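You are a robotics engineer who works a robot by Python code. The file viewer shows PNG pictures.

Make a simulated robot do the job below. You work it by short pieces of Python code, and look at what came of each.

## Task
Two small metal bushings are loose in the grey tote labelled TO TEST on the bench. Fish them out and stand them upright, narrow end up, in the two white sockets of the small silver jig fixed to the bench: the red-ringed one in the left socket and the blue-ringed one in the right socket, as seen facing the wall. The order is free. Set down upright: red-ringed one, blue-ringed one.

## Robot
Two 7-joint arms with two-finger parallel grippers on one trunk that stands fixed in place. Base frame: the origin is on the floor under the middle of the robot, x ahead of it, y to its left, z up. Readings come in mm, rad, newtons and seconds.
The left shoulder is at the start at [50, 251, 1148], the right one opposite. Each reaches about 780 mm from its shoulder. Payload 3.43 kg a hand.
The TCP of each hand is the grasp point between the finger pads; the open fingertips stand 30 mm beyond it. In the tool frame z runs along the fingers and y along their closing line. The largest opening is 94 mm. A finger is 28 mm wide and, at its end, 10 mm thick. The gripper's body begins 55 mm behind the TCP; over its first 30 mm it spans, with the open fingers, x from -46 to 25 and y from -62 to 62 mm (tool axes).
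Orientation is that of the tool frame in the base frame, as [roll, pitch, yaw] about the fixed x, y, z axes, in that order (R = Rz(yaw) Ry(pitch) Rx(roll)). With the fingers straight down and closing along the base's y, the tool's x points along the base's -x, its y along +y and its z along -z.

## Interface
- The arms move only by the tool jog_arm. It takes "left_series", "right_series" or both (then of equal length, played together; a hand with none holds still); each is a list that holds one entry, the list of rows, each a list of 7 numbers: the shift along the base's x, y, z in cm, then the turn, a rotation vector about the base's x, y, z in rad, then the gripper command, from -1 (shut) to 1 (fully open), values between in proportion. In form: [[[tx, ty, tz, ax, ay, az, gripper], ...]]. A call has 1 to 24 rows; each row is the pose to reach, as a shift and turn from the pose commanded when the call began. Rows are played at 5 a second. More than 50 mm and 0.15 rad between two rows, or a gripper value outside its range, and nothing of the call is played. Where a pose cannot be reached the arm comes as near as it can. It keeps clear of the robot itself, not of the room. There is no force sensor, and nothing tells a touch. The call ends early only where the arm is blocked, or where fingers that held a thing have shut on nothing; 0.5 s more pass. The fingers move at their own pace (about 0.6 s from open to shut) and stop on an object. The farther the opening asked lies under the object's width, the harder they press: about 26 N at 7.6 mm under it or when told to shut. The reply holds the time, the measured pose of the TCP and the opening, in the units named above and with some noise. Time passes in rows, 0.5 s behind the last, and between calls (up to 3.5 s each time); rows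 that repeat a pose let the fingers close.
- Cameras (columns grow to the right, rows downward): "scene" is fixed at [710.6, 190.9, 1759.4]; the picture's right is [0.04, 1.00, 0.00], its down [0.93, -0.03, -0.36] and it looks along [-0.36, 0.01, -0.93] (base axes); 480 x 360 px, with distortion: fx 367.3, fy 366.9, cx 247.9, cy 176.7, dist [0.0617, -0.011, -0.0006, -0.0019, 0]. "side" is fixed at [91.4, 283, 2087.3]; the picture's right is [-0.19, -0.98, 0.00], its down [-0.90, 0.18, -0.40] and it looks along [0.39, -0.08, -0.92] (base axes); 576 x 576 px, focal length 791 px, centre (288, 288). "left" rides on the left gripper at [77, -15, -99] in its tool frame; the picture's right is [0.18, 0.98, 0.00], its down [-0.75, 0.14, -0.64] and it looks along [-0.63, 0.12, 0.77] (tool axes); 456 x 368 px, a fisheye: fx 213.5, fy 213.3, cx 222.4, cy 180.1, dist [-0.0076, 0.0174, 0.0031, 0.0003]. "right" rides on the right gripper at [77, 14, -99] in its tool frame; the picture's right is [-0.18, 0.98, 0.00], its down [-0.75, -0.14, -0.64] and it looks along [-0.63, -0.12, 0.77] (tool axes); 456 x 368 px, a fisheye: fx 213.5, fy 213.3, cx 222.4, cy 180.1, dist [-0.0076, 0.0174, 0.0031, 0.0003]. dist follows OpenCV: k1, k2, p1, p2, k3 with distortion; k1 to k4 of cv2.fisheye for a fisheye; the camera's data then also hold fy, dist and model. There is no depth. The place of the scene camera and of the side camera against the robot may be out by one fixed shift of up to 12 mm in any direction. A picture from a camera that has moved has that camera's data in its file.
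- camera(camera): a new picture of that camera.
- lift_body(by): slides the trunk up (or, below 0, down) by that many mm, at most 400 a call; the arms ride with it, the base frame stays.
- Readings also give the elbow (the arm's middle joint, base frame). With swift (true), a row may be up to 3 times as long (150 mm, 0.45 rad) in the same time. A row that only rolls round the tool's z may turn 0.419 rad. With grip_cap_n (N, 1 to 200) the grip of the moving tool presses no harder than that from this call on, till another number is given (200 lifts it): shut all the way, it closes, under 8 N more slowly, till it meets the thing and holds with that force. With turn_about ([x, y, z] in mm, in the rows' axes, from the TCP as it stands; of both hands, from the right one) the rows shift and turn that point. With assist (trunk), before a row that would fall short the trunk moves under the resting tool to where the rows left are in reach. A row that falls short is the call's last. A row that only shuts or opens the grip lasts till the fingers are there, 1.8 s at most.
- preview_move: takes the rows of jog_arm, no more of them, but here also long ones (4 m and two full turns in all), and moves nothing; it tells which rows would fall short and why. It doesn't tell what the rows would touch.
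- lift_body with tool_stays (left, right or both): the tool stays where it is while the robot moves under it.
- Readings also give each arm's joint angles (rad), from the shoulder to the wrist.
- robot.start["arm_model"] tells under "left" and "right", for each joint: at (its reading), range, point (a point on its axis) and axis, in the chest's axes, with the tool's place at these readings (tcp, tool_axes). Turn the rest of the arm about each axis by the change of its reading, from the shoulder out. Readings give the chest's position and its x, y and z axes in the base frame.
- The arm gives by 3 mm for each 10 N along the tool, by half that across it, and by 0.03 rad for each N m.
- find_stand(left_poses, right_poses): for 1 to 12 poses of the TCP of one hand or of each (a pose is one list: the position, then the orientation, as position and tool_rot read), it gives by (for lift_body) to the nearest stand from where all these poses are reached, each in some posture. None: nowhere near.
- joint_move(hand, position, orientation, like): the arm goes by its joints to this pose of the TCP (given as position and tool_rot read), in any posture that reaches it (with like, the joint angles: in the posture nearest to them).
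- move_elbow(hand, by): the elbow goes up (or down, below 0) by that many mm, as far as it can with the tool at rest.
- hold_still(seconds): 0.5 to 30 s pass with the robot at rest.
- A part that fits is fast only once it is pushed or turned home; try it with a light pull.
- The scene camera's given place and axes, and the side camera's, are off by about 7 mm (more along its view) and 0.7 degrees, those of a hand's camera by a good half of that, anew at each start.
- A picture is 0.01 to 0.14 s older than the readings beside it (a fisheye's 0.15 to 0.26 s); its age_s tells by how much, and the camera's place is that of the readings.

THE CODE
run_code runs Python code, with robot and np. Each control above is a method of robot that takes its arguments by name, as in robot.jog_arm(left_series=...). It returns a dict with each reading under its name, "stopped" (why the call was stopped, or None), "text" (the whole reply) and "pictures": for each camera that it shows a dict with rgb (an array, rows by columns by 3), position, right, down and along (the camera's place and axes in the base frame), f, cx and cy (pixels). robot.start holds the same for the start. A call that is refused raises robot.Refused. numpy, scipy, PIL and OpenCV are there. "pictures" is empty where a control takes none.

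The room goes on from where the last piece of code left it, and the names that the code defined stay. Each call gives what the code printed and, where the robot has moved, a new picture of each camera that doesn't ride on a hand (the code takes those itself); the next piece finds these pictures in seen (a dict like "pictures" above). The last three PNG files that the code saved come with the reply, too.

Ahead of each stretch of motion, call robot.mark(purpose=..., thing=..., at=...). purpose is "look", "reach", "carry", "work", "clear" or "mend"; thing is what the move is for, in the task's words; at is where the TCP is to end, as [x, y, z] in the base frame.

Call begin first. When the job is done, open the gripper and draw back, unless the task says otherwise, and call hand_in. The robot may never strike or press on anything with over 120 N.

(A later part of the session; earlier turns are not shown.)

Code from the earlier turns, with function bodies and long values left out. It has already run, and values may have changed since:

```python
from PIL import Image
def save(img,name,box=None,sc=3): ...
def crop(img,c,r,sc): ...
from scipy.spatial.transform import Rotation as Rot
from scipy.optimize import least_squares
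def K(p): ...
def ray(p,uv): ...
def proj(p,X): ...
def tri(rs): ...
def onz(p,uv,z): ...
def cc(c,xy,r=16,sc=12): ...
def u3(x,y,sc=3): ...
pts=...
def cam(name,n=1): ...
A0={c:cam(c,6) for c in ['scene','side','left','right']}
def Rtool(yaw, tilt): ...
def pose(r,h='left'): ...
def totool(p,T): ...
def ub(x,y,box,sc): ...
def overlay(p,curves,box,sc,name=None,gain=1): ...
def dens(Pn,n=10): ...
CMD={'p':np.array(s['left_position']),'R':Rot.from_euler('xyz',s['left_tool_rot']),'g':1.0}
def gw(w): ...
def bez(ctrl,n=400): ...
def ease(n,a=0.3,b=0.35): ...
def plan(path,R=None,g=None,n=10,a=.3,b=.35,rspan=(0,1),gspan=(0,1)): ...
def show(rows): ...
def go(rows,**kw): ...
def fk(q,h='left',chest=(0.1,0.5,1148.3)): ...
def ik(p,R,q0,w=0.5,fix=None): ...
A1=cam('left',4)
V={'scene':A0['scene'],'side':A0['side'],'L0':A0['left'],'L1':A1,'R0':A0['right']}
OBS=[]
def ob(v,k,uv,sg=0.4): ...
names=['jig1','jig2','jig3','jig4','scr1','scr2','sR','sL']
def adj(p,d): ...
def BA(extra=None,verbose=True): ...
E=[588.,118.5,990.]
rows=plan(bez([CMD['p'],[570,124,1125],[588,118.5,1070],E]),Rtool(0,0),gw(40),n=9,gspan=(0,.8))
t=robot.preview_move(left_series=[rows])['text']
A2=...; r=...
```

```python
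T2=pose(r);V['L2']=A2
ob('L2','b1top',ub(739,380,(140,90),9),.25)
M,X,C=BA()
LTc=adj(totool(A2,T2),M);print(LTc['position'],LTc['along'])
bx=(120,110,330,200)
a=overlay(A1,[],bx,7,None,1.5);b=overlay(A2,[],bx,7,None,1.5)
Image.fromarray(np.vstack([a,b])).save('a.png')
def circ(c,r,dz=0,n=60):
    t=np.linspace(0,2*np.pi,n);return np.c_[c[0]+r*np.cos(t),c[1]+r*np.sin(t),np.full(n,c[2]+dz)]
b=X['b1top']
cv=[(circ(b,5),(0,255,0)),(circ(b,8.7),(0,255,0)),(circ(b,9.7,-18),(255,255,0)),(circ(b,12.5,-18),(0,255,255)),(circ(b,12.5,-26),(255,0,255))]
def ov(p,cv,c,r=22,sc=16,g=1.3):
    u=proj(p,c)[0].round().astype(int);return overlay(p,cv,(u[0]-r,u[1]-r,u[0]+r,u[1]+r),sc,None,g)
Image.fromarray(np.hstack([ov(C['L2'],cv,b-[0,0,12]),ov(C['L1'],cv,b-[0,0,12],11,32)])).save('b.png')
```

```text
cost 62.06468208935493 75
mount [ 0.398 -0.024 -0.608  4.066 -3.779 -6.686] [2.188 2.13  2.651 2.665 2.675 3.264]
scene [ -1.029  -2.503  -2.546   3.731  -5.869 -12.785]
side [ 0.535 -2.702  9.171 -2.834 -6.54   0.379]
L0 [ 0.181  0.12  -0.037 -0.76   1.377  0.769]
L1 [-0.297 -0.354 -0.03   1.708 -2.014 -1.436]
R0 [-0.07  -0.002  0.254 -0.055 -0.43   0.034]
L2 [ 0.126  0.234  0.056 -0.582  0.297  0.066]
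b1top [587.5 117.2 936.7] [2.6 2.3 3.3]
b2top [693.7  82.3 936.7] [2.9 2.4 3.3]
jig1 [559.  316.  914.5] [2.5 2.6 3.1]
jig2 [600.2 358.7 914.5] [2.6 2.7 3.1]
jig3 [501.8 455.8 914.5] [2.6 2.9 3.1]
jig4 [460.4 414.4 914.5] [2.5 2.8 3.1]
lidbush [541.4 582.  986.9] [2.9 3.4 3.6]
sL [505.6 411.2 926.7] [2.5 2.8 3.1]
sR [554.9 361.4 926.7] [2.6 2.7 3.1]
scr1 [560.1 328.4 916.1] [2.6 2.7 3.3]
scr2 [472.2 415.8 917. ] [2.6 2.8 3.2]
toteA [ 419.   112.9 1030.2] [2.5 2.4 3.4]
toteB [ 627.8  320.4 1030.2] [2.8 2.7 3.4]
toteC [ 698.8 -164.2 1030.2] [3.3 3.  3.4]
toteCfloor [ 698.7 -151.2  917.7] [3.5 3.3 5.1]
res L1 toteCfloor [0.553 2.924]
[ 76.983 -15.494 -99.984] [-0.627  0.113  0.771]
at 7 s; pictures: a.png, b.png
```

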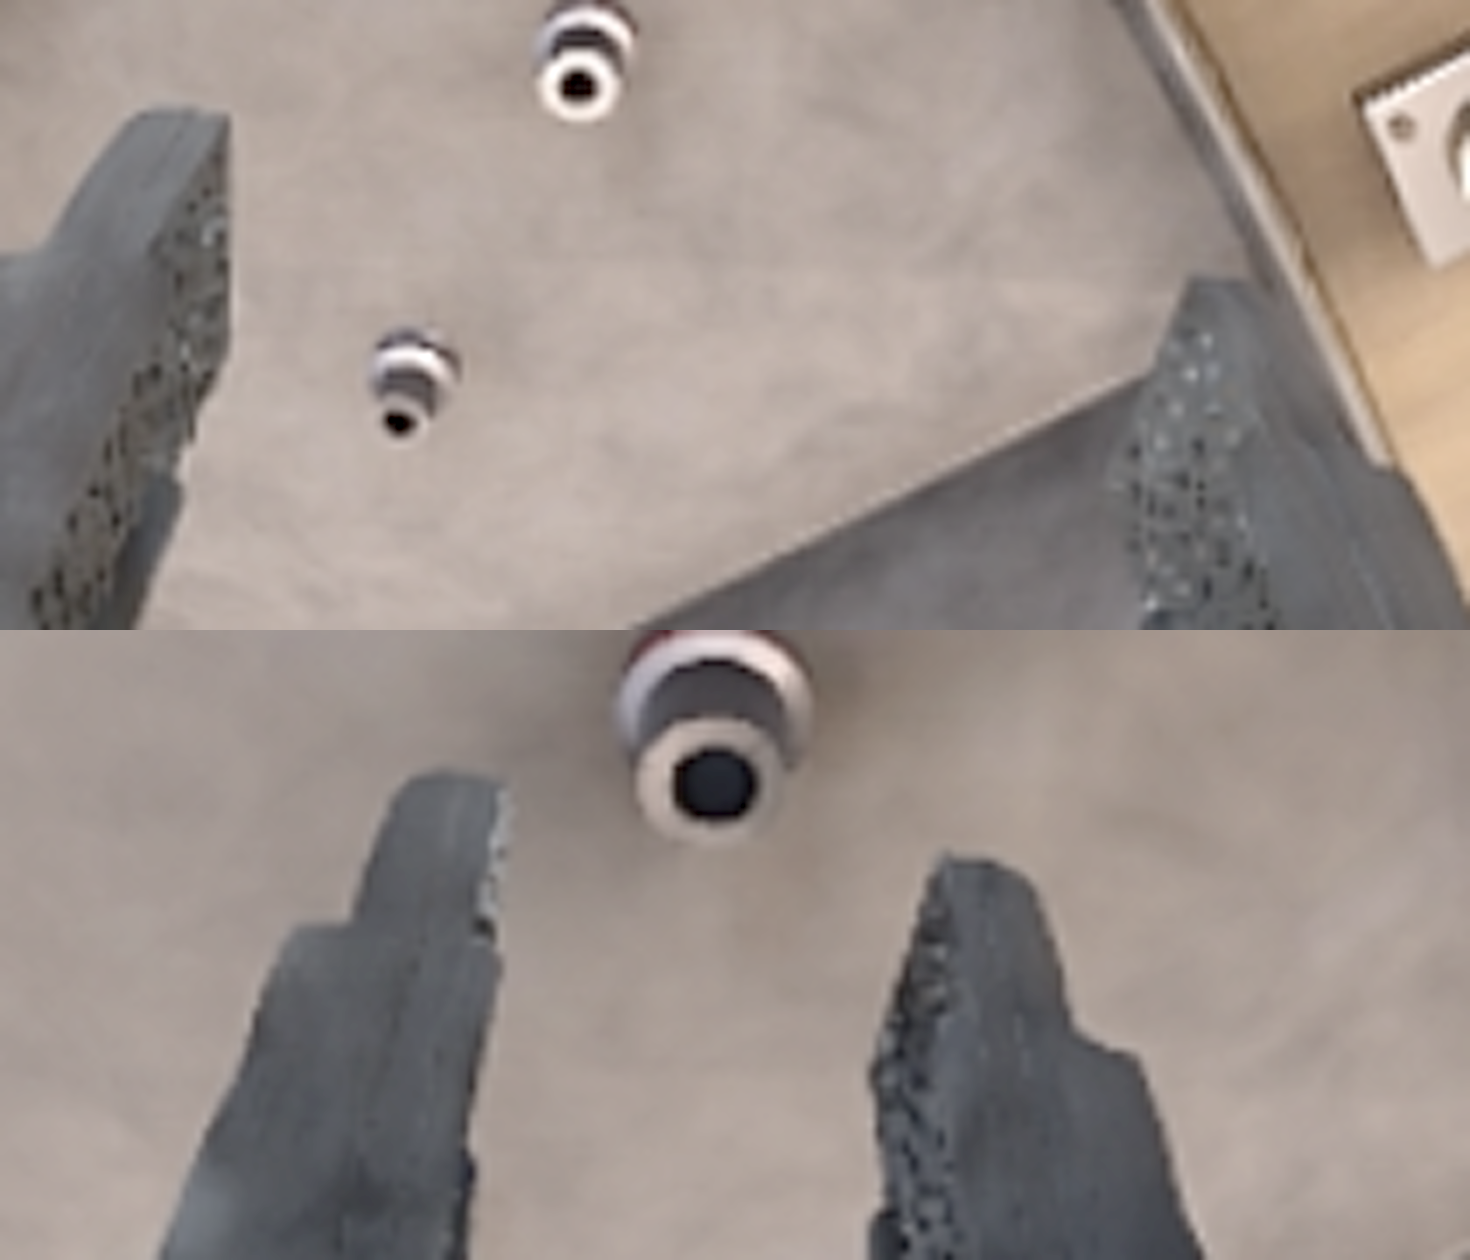

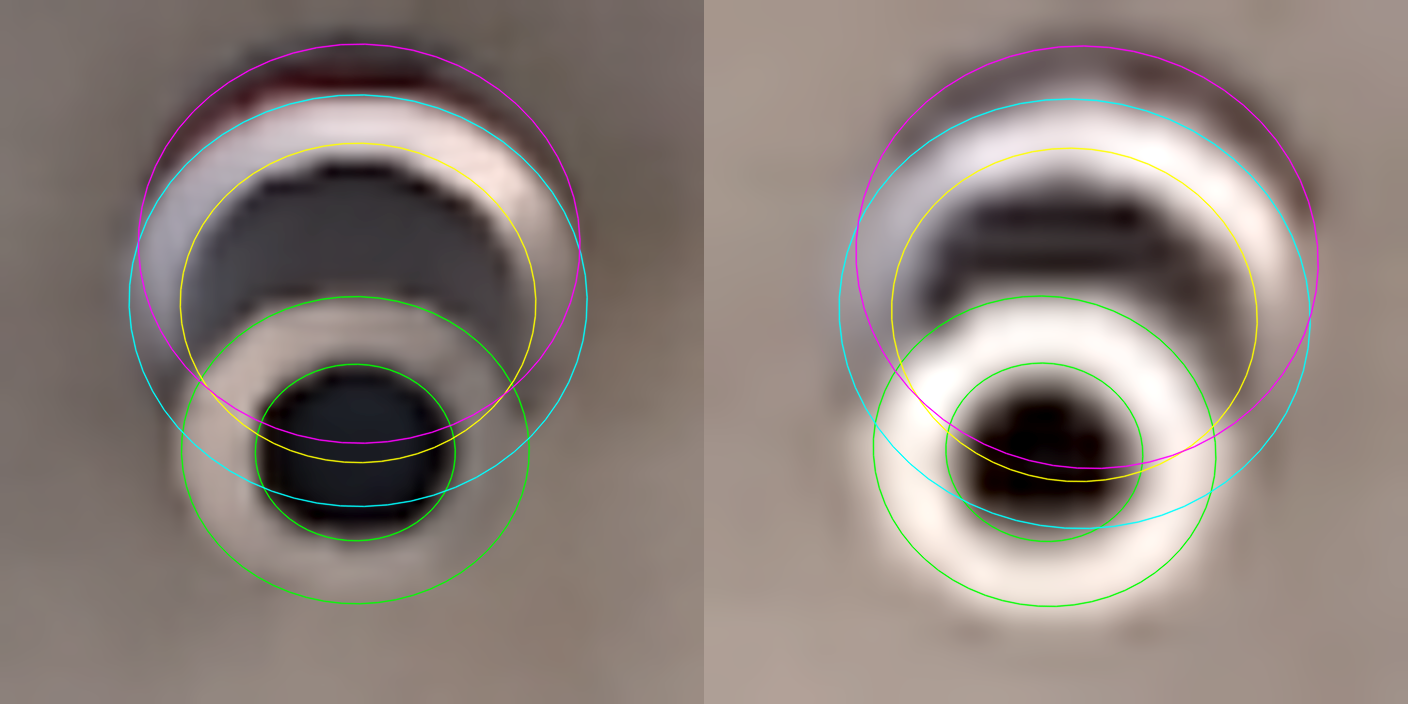

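```python
def fing(a,b,sg):
    o1,d1=ray(LTc,ub(*a,bx,7));o2,d2=ray(LTc,ub(b[0],b[1]-630,bx,7))
    return tri([(o1-[0,sg*93.7/2,0],d1),(o2-[0,sg*40.1/2,0],d2)])
print('near -',fing((229,110),(508,778),-1))
print('near +',fing((1190,277),(941,855),1))
print('far +',fing((1105,470),(870,1075),1))
print('far -',fing((231,352),(502,975),-1))
print('step -',fing((182,485),(472,1160),-1))
print('b1 in tool',T2[1].inv().apply(X['b1top']-T2[0]))
ims=[]
for k in['sL','sR']:
    b=X[k];cv=[(circ(b,14),(0,160,0)),(circ(b,19),(0,160,0)),(circ(b,14,-10),(255,0,0)),(circ(b,19,-12),(0,0,255))]
    ims.append(np.hstack([ov(C[v],cv,b,16,15,.7) for v in['L1','side','scene']]))
Image.fromarray(np.vstack(ims)).save('a.png')
```

```text
near - (array([13.247, -4.138, 23.816]), [0.0, 0.0])
near + (array([11.19 , -2.105, 26.775]), [0.1, 0.1])
far + (array([-14.539,  -2.865,  25.405]), [0.7, 0.7])
far - (array([-6.133, -1.606, 16.004]), [2.2, 2.2])
step - (array([-11.869,  -1.73 ,  -0.937]), [0.0, 0.0])
b1 in tool [ 0.605 -2.51  53.801]
at 7 s; pictures: a.png
```

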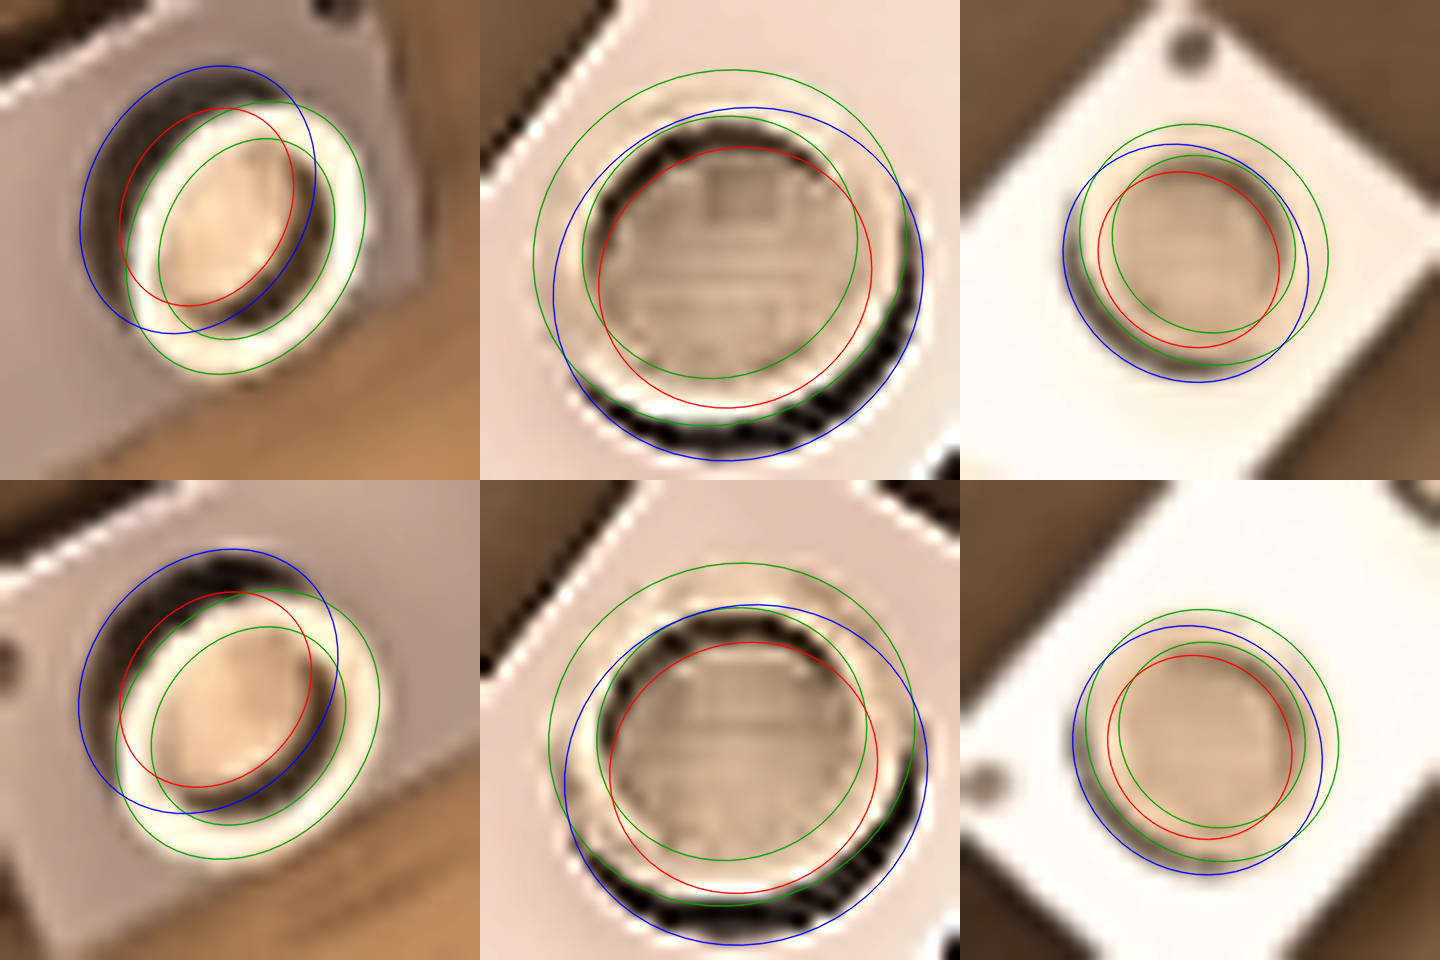

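```python
E=[587.5,119.,951.]
rows=plan(bez([CMD['p'],E]),None,gw(32),n=4)
rows.append(rows[-1][:6]+[-1.])
robot.mark(purpose='reach',thing='red-ringed bushing',at=E)
r=go(rows);T3=pose(r)
A3=cam('left',4);save(A3['rgb'],'b.png',box=(140,90,300,210),sc=8)
```

```text
time_s: 8.7
left_position: [586.1, 119.8, 951.3]
left_tool_rot: [3.14, 0.004, 3.142]
left_grip_width: 16.7
left_joint angles: [1.702, 0.136, -1.93, 0.822, -1.243, 1.414, -2.506]
left_elbow: [346.5, 272.2, 1177.5]
right_position: [340.0, -35.3, 1218.9]
right_tool_rot: [3.141, 0.001, -3.141]
right_grip_width: 94.0
right_joint angles: [2.002, 0.195, -1.183, 1.552, -1.11, 2.011, -1.595]
right_elbow: [315.6, -288.6, 1276.7]
left joints allow a turn about the tool's z of: [0.524, -5.585]
trunk travel left (down, up): [-363.0, 69.0]
chest position: [0.1, 0.5, 1147.9]
chest axes: [[1.0, 0.0, 0.0], [0.0, 1.0, 0.0], [0.0, 0.0, 1.0]]
stopped None cmd [587.5 119.  951. ] [3.142 0.    3.142]
at 9 s; pictures: scene, side, b.png
```

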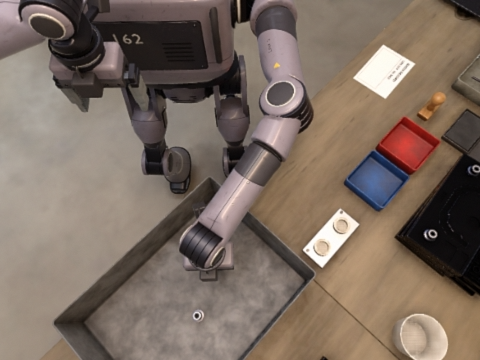

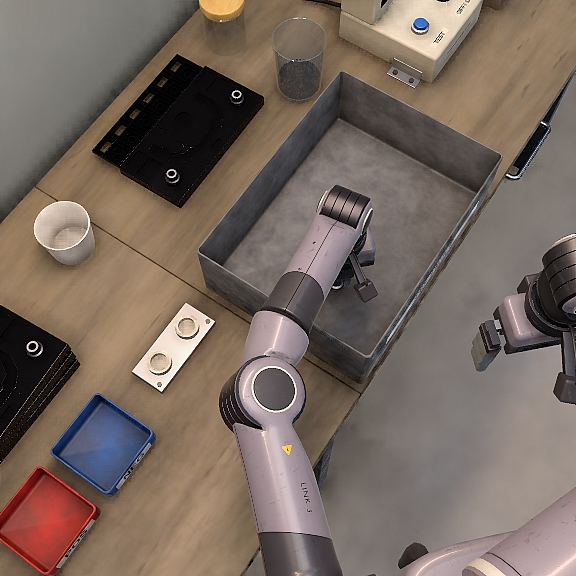

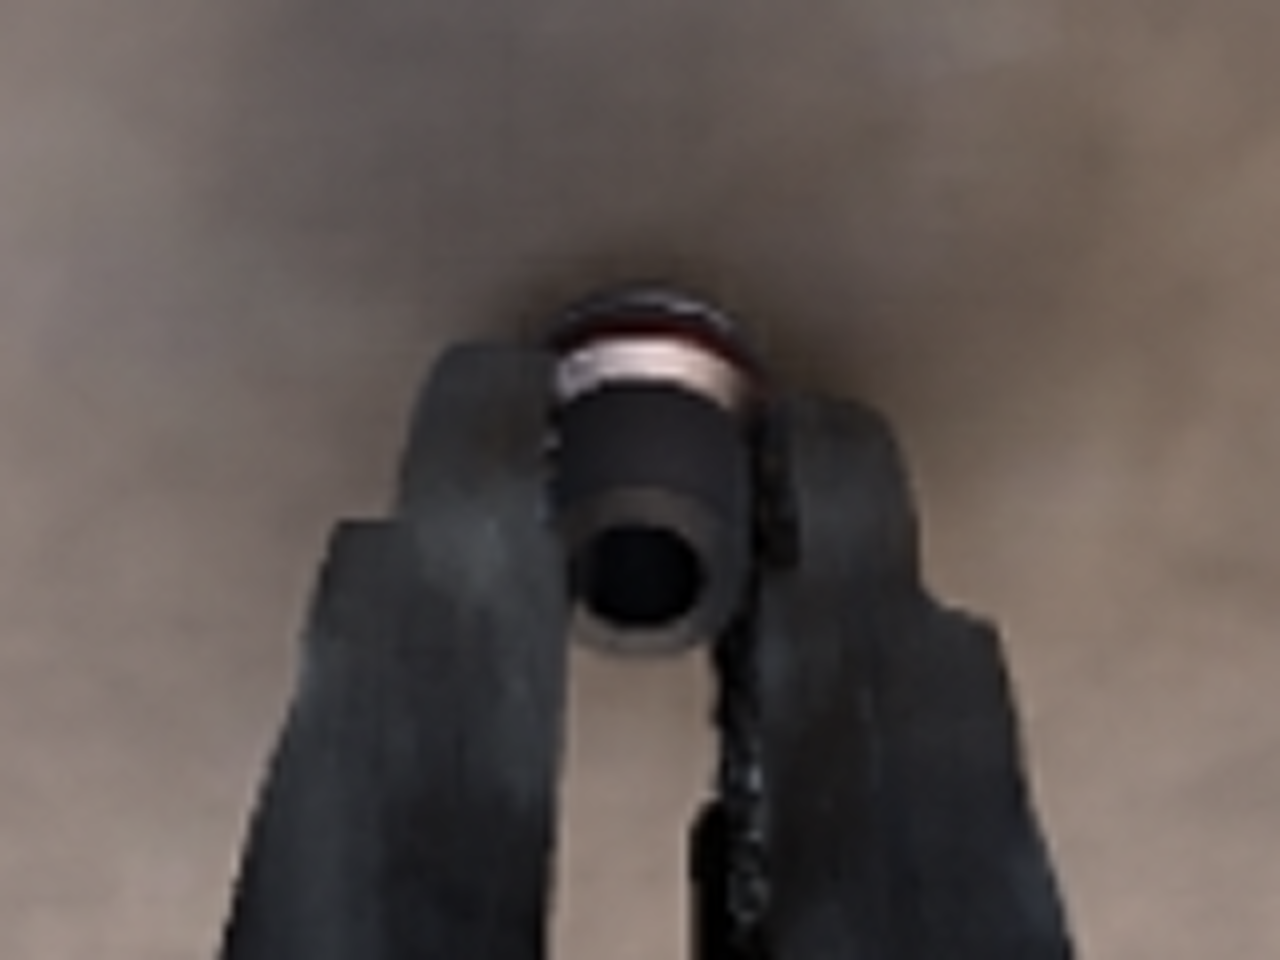

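```python
bt=onz(adj(A3,M),ub(641,576,(140,90),8),X['b1top'][2]);print(bt,X['b1top'])
BT=T3[1].inv().apply(bt-T3[0]);print('in tool',BT)
Rg=Rtool(0.35,0)
E=X['sL']-Rg.apply(BT);E[2]=992
p0=CMD['p']
rows=plan(bez([p0,p0+[0,0,130],[575,140,1175],[520,370,1175],E+[0,0,90],E]),Rg,None,n=16,a=.25,b=.3,rspan=(.1,.9))
show(rows)
a=np.array(rows)[:,:3]*10+p0;dw=(a[:,0]-a[:,1]-307)/1.414;print(np.c_[dw,a[:,2]-41-1030].round().T)
t=robot.preview_move(left_series=[rows])['text'];print(t)
if t.startswith('every row') and (a[np.abs(dw)<45,2]>1090).all():
    robot.mark(purpose='carry',thing='red-ringed bushing',at=[float(x) for x in E])
    r=go(rows);T4=pose(r)
    A4=cam('left',4);save(A4['rgb'],'a.png',sc=3);save(A4['rgb'],'b.png',box=(130,60,290,200),sc=8)
```

```text
[587.957 116.098 936.693] [587.511 117.175 936.693]
in tool [-1.797 -3.726 14.608]
[[ 587.5    119.     958.8      7.8      0.       0.       0.      -1.   ]
 [ 587.2    119.6    980.8     22.       0.       0.       0.      -1.   ]
 [ 585.9    122.9   1013.4     32.8      0.       0.       0.01    -1.   ]
 [ 582.6    132.8   1050.5     38.6      0.       0.       0.044   -1.   ]
 [ 576.6    152.2   1084.4     39.5      0.       0.       0.078   -1.   ]
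 [ 568.3    180.9   1110.2     39.5      0.       0.       0.112   -1.   ]
 [ 558.6    215.7   1126.1     39.5      0.       0.       0.146   -1.   ]
 [ 548.2    253.3   1132.8     39.5      0.       0.       0.18    -1.   ]
 [ 537.8    291.4   1131.      39.6      0.       0.       0.214   -1.   ]
 [ 527.6    328.3   1121.1     39.6      0.       0.       0.249   -1.   ]
 [ 518.2    362.    1102.8     39.5      0.       0.       0.283   -1.   ]
 [ 510.4    389.3   1075.9     39.1      0.       0.       0.317   -1.   ]
 [ 505.3    405.9   1044.6     35.8      0.       0.       0.348   -1.   ]
 [ 503.2    412.5   1016.8     28.7      0.       0.       0.35    -1.   ]
 [ 502.6    414.     998.3     18.5      0.       0.       0.35    -1.   ]
 [ 502.6    414.     992.       6.3      0.       0.       0.35    -1.   ]]
[[ 114.  114.  110.  101.   83.   57.   25.   -9.  -43.  -76. -107. -132. -147. -153. -154. -154.]
 [-112.  -90.  -58.  -20.   13.   39.   55.   62.   60.   50.   32.    5.  -26.  -54.  -73.  -79.]]
every row is in reach
time_s: 12.3
left_position: [503.6, 413.9, 991.9]
left_tool_rot: [3.139, -0.004, -2.794]
left_grip_width: 16.7
left_joint angles: [1.96, 0.958, -2.065, 1.342, -1.316, 1.463, -2.48]
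left_elbow: [223.3, 487.5, 1209.9]
right_position: [340.1, -35.3, 1219.0]
right_tool_rot: [3.141, 0.001, -3.141]
right_grip_width: 94.0
right_joint angles: [2.002, 0.195, -1.183, 1.553, -1.11, 2.011, -1.595]
right_elbow: [315.6, -288.6, 1276.7]
left joints allow a turn about the tool's z of: [0.524, -5.585]
trunk travel left (down, up): [-363.0, 69.0]
chest position: [0.1, 0.6, 1148.3]
chest axes: [[1.0, 0.0, 0.0], [0.0, 1.0, -0.0001], [0.0, 0.0001, 1.0]]
stopped None cmd [502.607 414.044 992.   ] [-3.142  0.    -2.792]
at 12 s; pictures: scene, side, a.png, b.png
```

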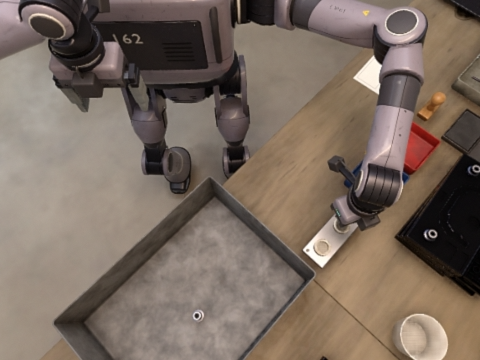

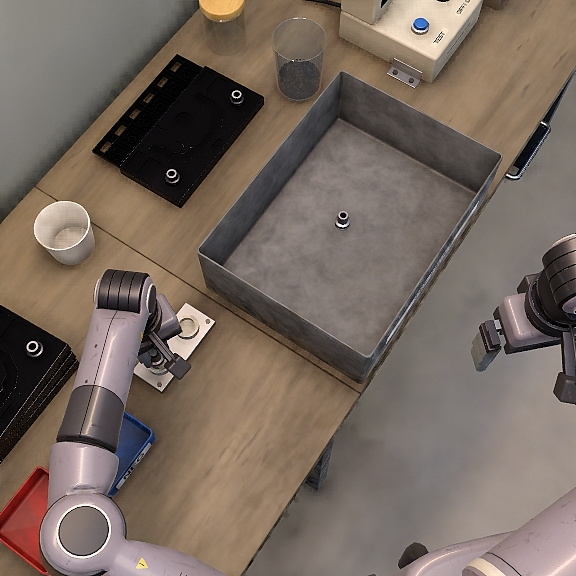

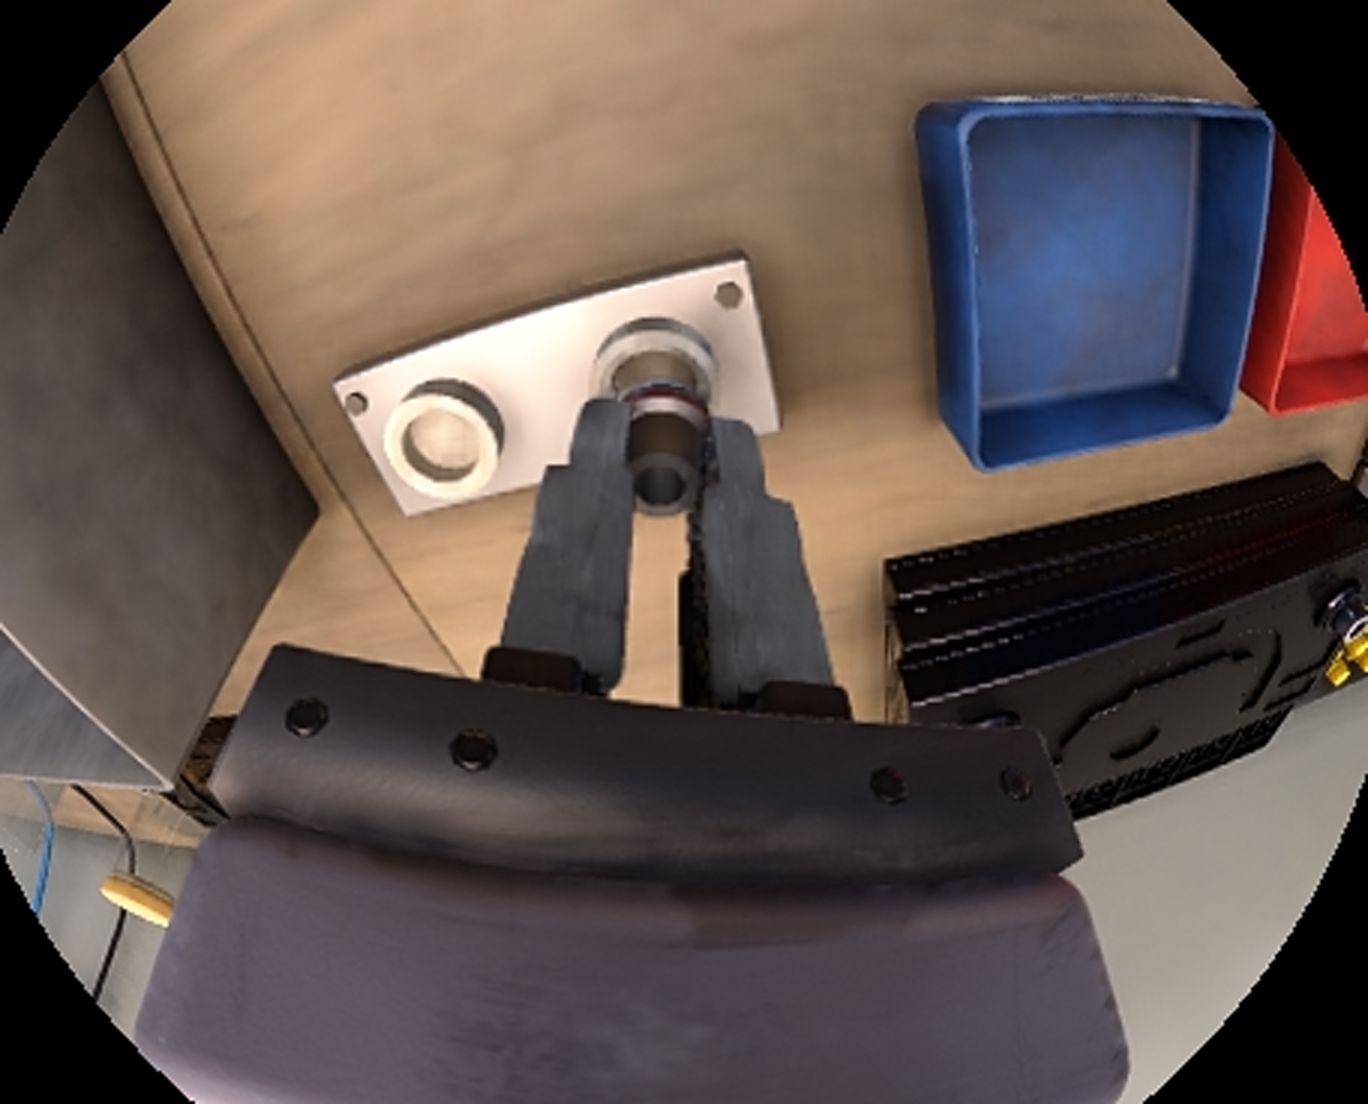

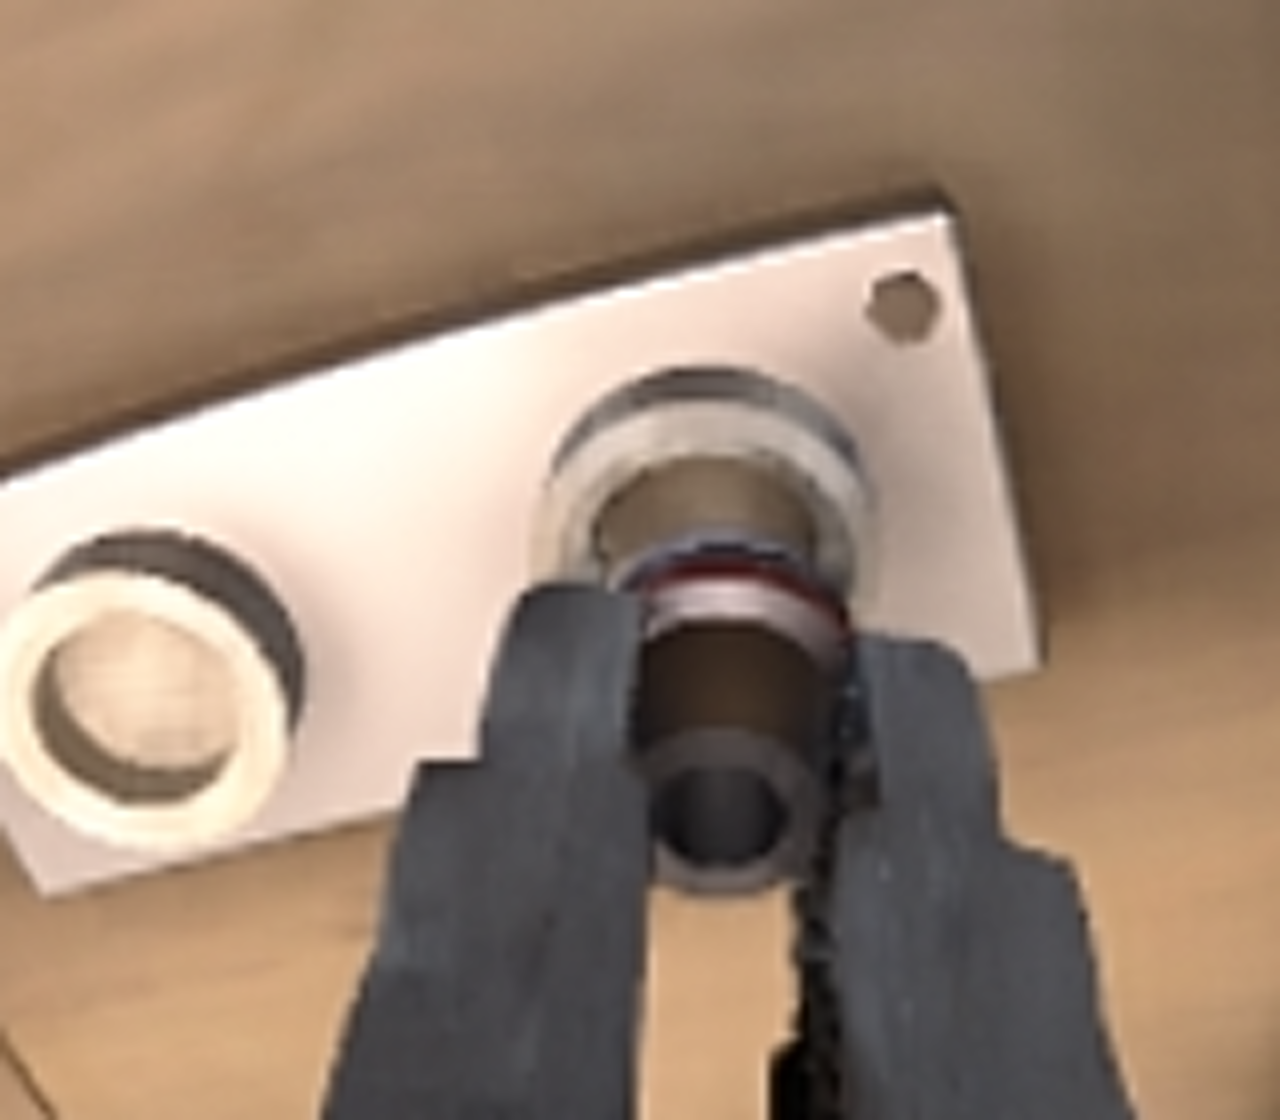

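```python
V['L4']=A4
for k,xy in [('jig2',(45,900)),('jig3',(1041,666)),('jig4',(949,209)),('scr2',(903,308))]: ob('L4',k,ub(*xy,(130,60),8),.4)
ob('L4','jig1',u3(333,385),.6);ob('L4','scr1',u3(356.5,405),.6);ob('L4','sR',u3(441.5,446),.5)
M,X,C=BA()
ims=[]
for k in['sL','sR']:
    b=X[k];cv=[(circ(b,14),(0,160,0)),(circ(b,19),(0,160,0)),(circ(b,14,-10),(255,0,0)),(circ(b,19,-12),(0,0,255))]
    ims.append(ov(C['L4'],cv,b,28,12,.9))
Image.fromarray(np.hstack(ims)).save('a.png')
zt=X['b1top'][2]+T4[0][2]-T3[0][2]
b=onz(C['L4'],ub(721,816,(130,60),8),zt);print('bushing top',b,'socket',X['sL'])
cv=[(circ(b,5),(0,255,0)),(circ(b,8.7),(0,255,0)),(circ(b,8.7,-18),(255,255,0)),(circ(b,12.5,-18),(0,255,255)),(circ(b,12.5,-28),(255,0,255))]
Image.fromarray(ov(C['L4'],cv,b-[0,0,12],30,14)).save('b.png')
```

```text
cost 73.67242055719667 89
mount [ 2.799  0.377  0.453  2.108 -4.63  -2.966] [1.836 1.951 2.527 2.275 2.261 2.368]
scene [  0.274  -2.006  -2.276   2.502  -3.755 -10.247]
side [-1.101 -1.995 10.339 -1.646 -7.424  3.984]
L0 [ 0.241  0.144 -0.019 -0.938  1.896  0.628]
L1 [-0.34  -0.367  0.089  1.563 -2.533 -1.756]
R0 [ 0.39   0.654 -0.007 -0.735  0.422  1.016]
L2 [ 0.043  0.373  0.087 -0.928  0.102  0.018]
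L4 [ 0.127 -0.14  -0.148  0.493  0.118  0.844]
b1top [588.7 119.7 936.2] [2.4 1.9 3. ]
b2top [694.9  84.4 936.2] [2.8 2.1 3. ]
jig1 [561.1 319.  914.2] [2.2 2.  2.7]
jig2 [602.4 361.  914.3] [2.3 2.1 2.7]
jig3 [504.1 458.3 914.3] [2.1 2.2 2.7]
jig4 [462.7 417.2 914.2] [2.  2.  2.7]
lidbush [544.  584.4 987.2] [2.4 2.7 3.4]
sL [507.8 413.9 926.4] [2.1 2.1 2.8]
sR [556.9 364.1 926.4] [2.2 2.1 2.8]
scr1 [562.1 330.8 916.9] [2.3 2.  2.8]
scr2 [474.3 418.5 916.9] [2.1 2.1 2.9]
toteA [ 420.1  115.8 1029.6] [2.2 1.9 3.3]
toteB [ 629.6  322.6 1029.7] [2.6 2.3 3.3]
toteC [ 698.9 -162.1 1029.7] [3.2 2.7 3.3]
toteCfloor [ 699.1 -148.9  917.1] [3.5 3.  4.9]
res L1 jig2 [-0.902 -0.137]
res L1 toteCfloor [0.637 2.965]
bushing top [505.152 414.992 976.819] socket [507.823 413.903 926.416]
at 12 s; pictures: a.png, b.png
```

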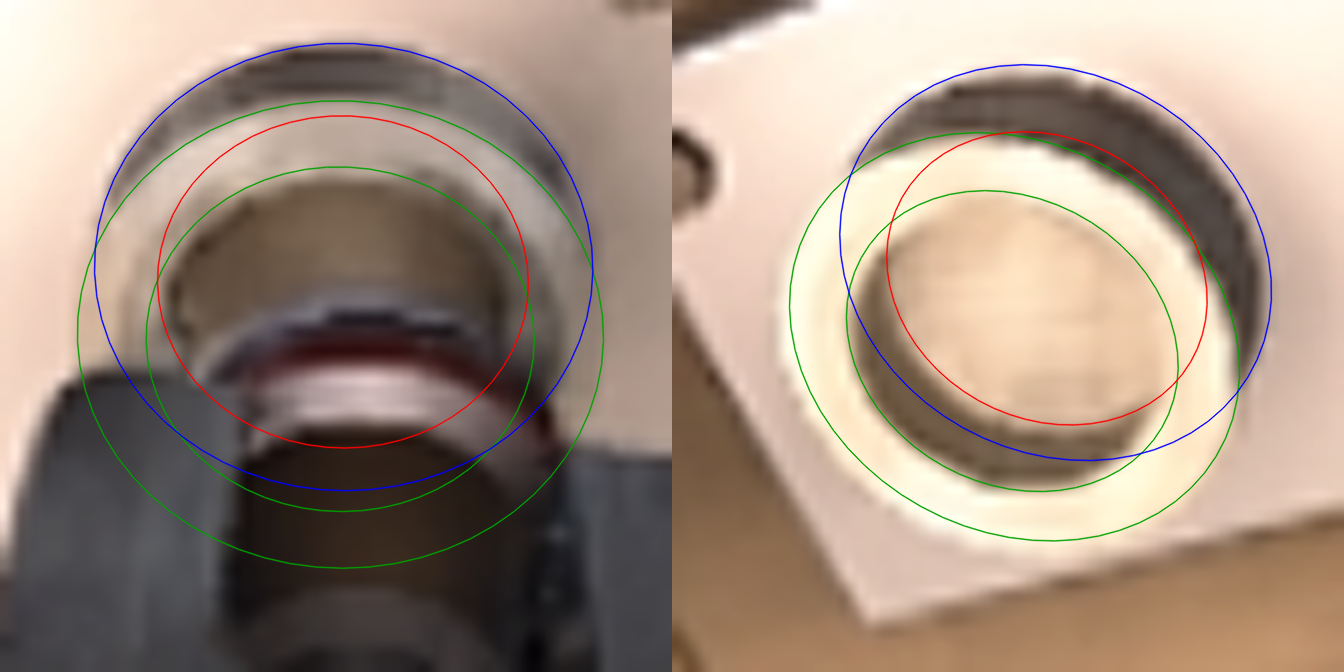

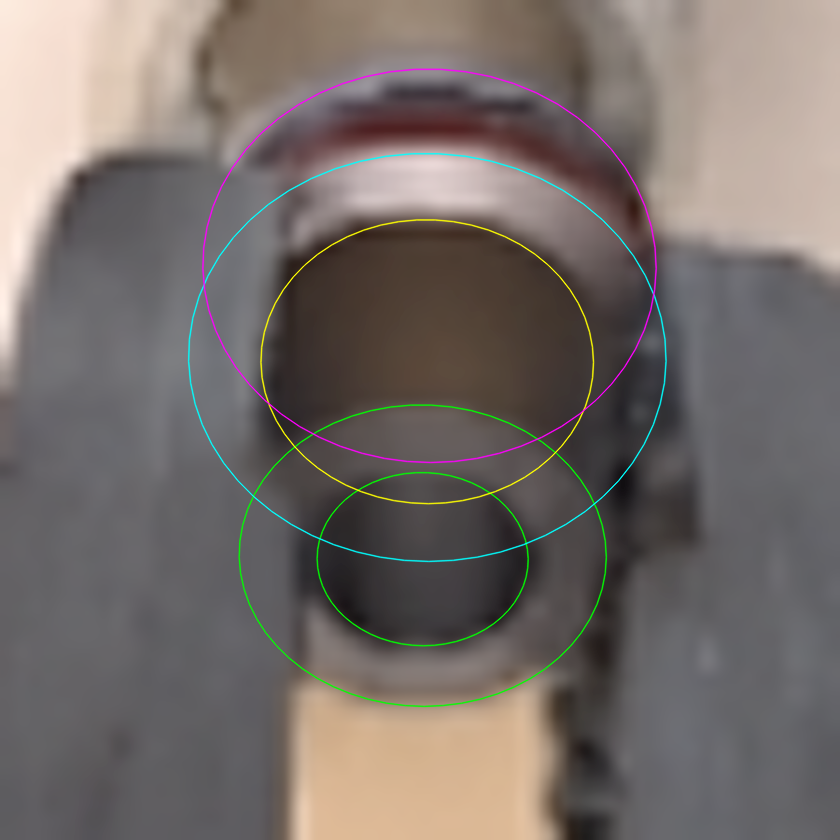

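```python
GOAL=T4[0][:2]+[2.85,-1.05]
E=np.r_[GOAL-[0.5,0],973.]
robot.mark(purpose='carry',thing='red-ringed bushing',at=[float(x) for x in E])
r=go(plan(bez([CMD['p'],E+[0,0,8],E]),n=3));T5=pose(r);print('goal',GOAL)
A5=cam('left',4);c5=adj(A5,M)
b=X['sL'];cv=[(circ(b,13.5),(0,160,0)),(circ(b,18.7),(0,160,0)),(circ(b,18.7,-12),(0,0,255))]
b=X['sR'];cv+=[(circ(b,13.5),(0,160,0)),(circ(b,18.7),(0,160,0)),(circ(b,18.7,-12),(0,0,255))]
overlay(c5,cv,(105,80,275,190),8,'a.png')
zt=X['b1top'][2]+T5[0][2]-T3[0][2]
print('bushing top',onz(c5,ub(721,814,(130,60),8),zt),X['sL'])
```

```text
time_s: 13.3
left_position: [505.6, 412.0, 972.5]
left_tool_rot: [3.139, -0.004, -2.794]
left_grip_width: 16.7
left_joint angles: [1.915, 0.949, -2.066, 1.335, -1.325, 1.421, -2.477]
left_elbow: [228.3, 484.4, 1199.7]
right_position: [340.1, -35.3, 1218.9]
right_tool_rot: [3.141, 0.001, -3.141]
right_grip_width: 94.0
right_joint angles: [2.002, 0.195, -1.183, 1.553, -1.11, 2.011, -1.595]
right_elbow: [315.6, -288.6, 1276.7]
left joints allow a turn about the tool's z of: [0.524, -5.585]
trunk travel left (down, up): [-363.0, 69.0]
chest position: [0.2, 0.5, 1148.3]
chest axes: [[1.0, 0.0, -0.0001], [0.0, 1.0, -0.0001], [0.0001, 0.0001, 1.0]]
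stopped None cmd [505.95 412.85 973.  ] [-3.142  0.    -2.792]
goal [506.45 412.85]
bushing top [506.96  412.753 957.419] [507.823 413.903 926.416]
at 13 s; pictures: scene, side, a.png
```

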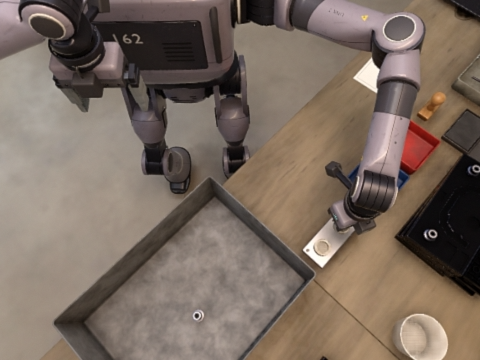

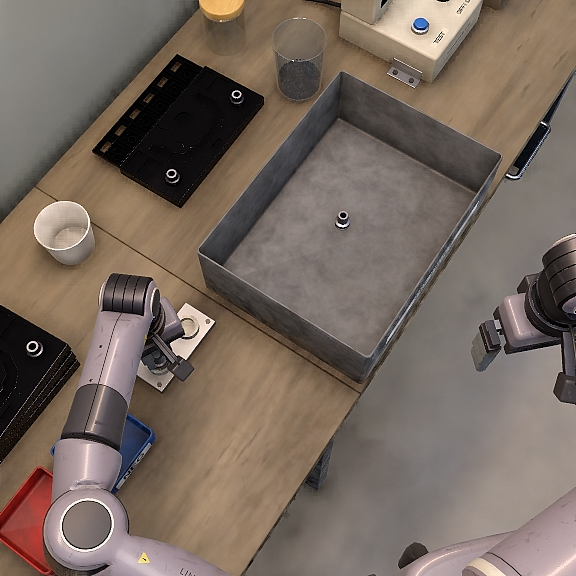

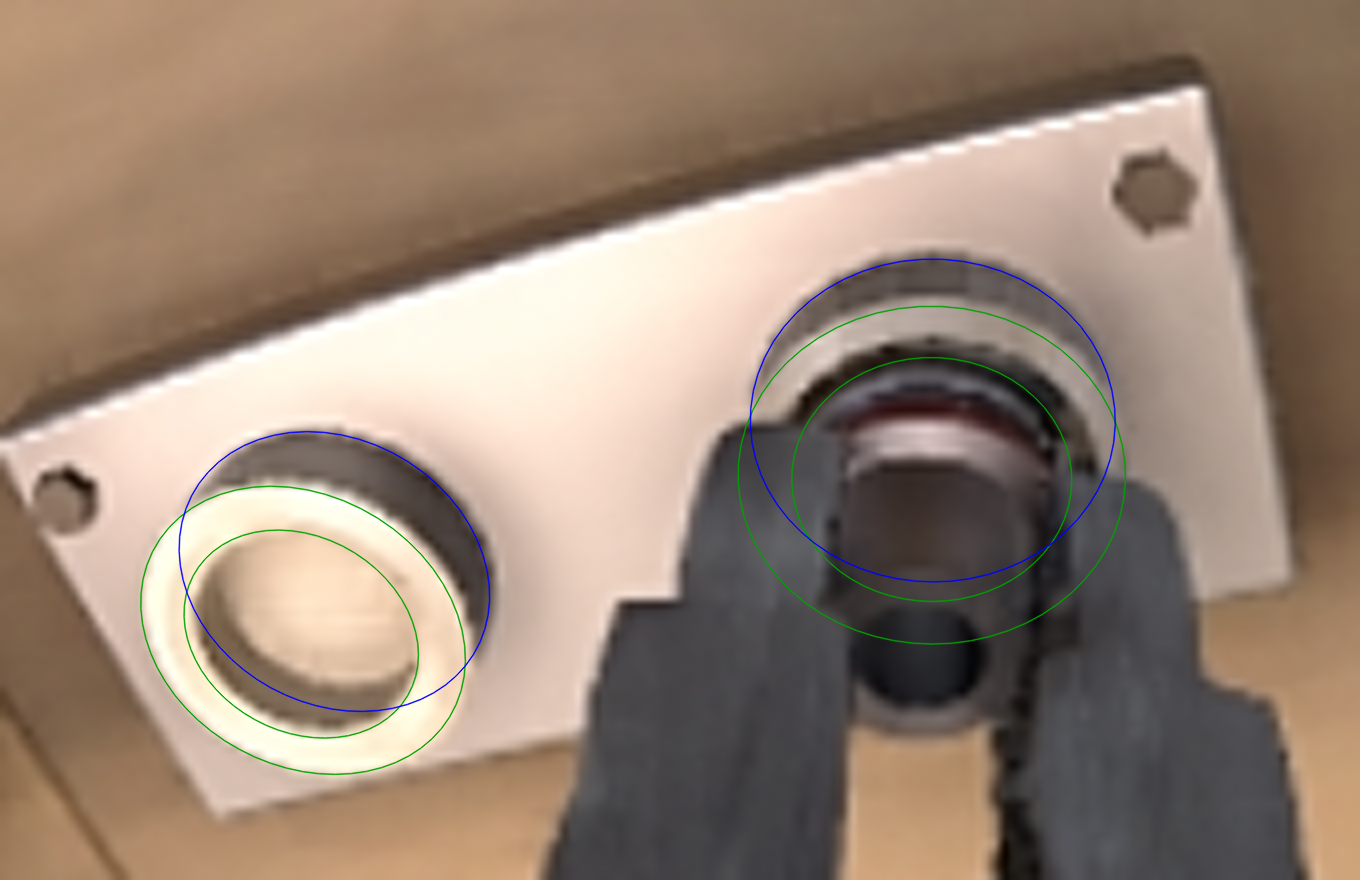

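```python
E=CMD['p']+[0.1,1.2,-12.7]
robot.mark(purpose='carry',thing='red-ringed bushing',at=[float(x) for x in E])
r=go([[.01,.11,-.12,0,0,0,-1],[.01,.12,-.45,0,0,0,-1],[.01,.12,-.95,0,0,0,-1],[.01,.12,-1.27,0,0,0,-1]]);T6=pose(r)
A6=cam('left',4);c6=adj(A6,M)
overlay(c6,cv,(105,80,275,190),8,'a.png');
```

```text
time_s: 14.4
left_position: [507.0, 414.1, 962.2]
left_tool_rot: [3.139, 0.001, -2.794]
left_grip_width: 16.7
left_joint angles: [1.894, 0.951, -2.066, 1.33, -1.333, 1.398, -2.482]
left_elbow: [230.6, 481.1, 1196.8]
right_position: [339.2, -34.9, 1219.0]
right_tool_rot: [3.14, 0.001, -3.141]
right_grip_width: 94.0
right_joint angles: [2.002, 0.195, -1.183, 1.553, -1.11, 2.011, -1.595]
right_elbow: [315.6, -288.6, 1276.7]
left joints allow a turn about the tool's z of: [0.524, -5.585]
trunk travel left (down, up): [-363.0, 69.0]
chest position: [-1.3, -0.4, 1147.4]
chest axes: [[1.0, 0.0, 0.0007], [0.0, 1.0, 0.0003], [-0.0007, -0.0003, 1.0]]
stopped None cmd [506.05 414.05 960.3 ] [-3.142  0.    -2.792]
at 14 s; pictures: scene, side, a.png
```

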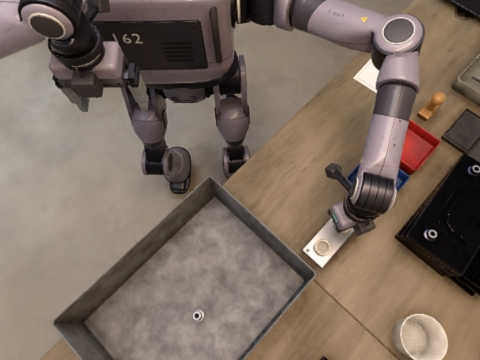

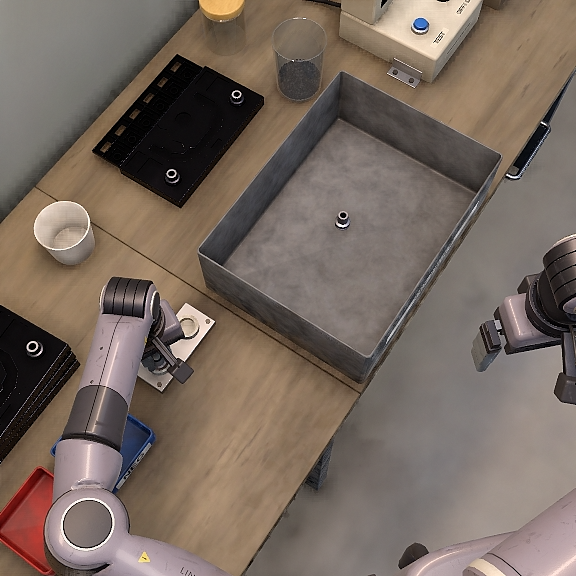

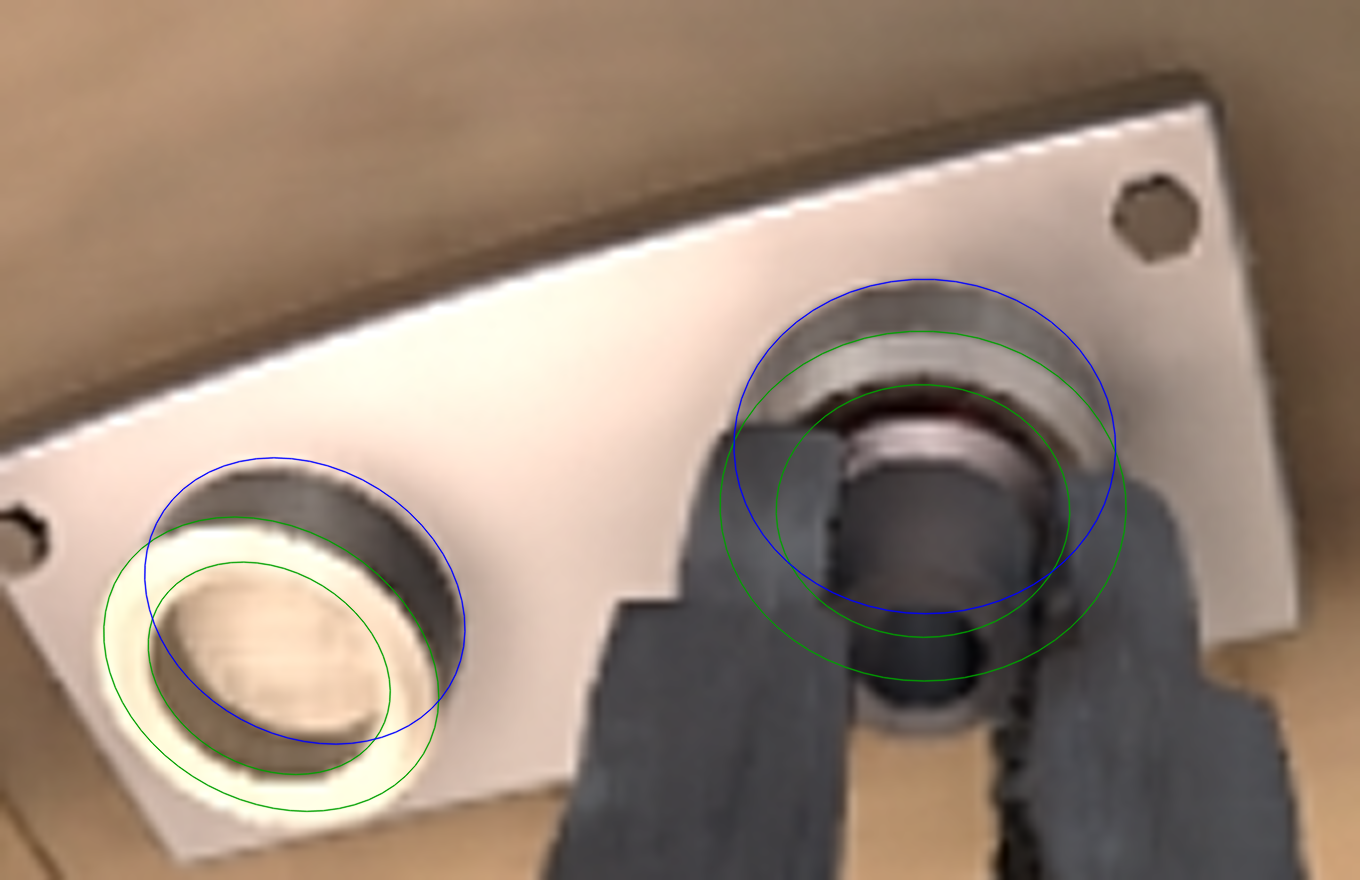

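```python
LTc=adj(totool(A2,T2),M);print(LTc['position'])
print('near -',fing((229,110),(508,778),-1));print('near +',fing((1190,277),(941,855),1));print('far +',fing((1105,470),(870,1075),1))
print('b1 in tool',T3[1].inv().apply(onz(adj(A3,M),ub(641,576,(140,90),8),X['b1top'][2])-T3[0]))
YAW=-0.25;h=np.array([np.cos(YAW),np.sin(YAW),0]);lat=np.array([-h[1],h[0],0])
CORN=np.array([12.,-.8,26.])
def graspB(th,ahead=6,deep=14):
    R=Rtool(YAW,np.radians(th));return X['b2top']-ahead*h-[0,0,deep]-R.apply(CORN),R
p0=CMD['p']
for th in[24,26,28,30,32,34,36]:
    G,R=graspB(th);H=G+[0,0,36]-8*h
    rows=plan(bez([p0,p0+[0,0,130],[520,385,1185],[640,150,1185],H+[0,0,80]-25*h,H]),R,gw(36),n=19,rspan=(.08,.8))
    rows.append([float(x) for x in (G-p0)/10]+rows[-1][3:])
    q,e=ik(G,R,np.array([1.7,0,-1.9,.6,-1.2,1.0,-2.7]))
    print(th,G,q,round(e,1),robot.preview_move(left_series=[rows])['text'][:200])
```

```text
[ 76.45  -12.952 -99.428]
near - (array([12.586, -1.559, 24.319]), [0.1, 0.1])
near + (array([10.3  ,  0.468, 27.113]), [0.1, 0.1])
far + (array([-15.461,  -0.364,  25.758]), [0.6, 0.6])
b1 in tool [-2.608 -1.206 15.09 ]
24 [689.668  86.602 950.838] [ 1.596 -0.096 -1.968  0.346 -1.262  1.05  -2.951] 0.0 every row is in reach
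26 [688.7    86.849 950.834] [ 1.628 -0.025 -1.995  0.508 -1.294  0.981 -2.855] 0.0 every row is in reach
28 [687.732  87.097 950.795] [ 1.65   0.021 -2.017  0.617 -1.326  0.922 -2.782] 0.0 every row is in reach
30 [686.766  87.343 950.721] [ 1.669  0.056 -2.038  0.704 -1.361  0.868 -2.715] 0.0 every row is in reach
32 [685.803  87.589 950.613] [ 1.685  0.085 -2.059  0.778 -1.4    0.816 -2.651] 0.0 every row is in reach
34 [684.845  87.834 950.47 ] [ 1.699  0.11  -2.079  0.843 -1.445  0.768 -2.586] 0.0 every row is in reach
36 [683.892  88.077 950.293] [ 1.711  0.131 -2.097  0.9   -1.497  0.722 -2.518] 0.0 every row is in reach
at 14 s; pictures: scene, side
```

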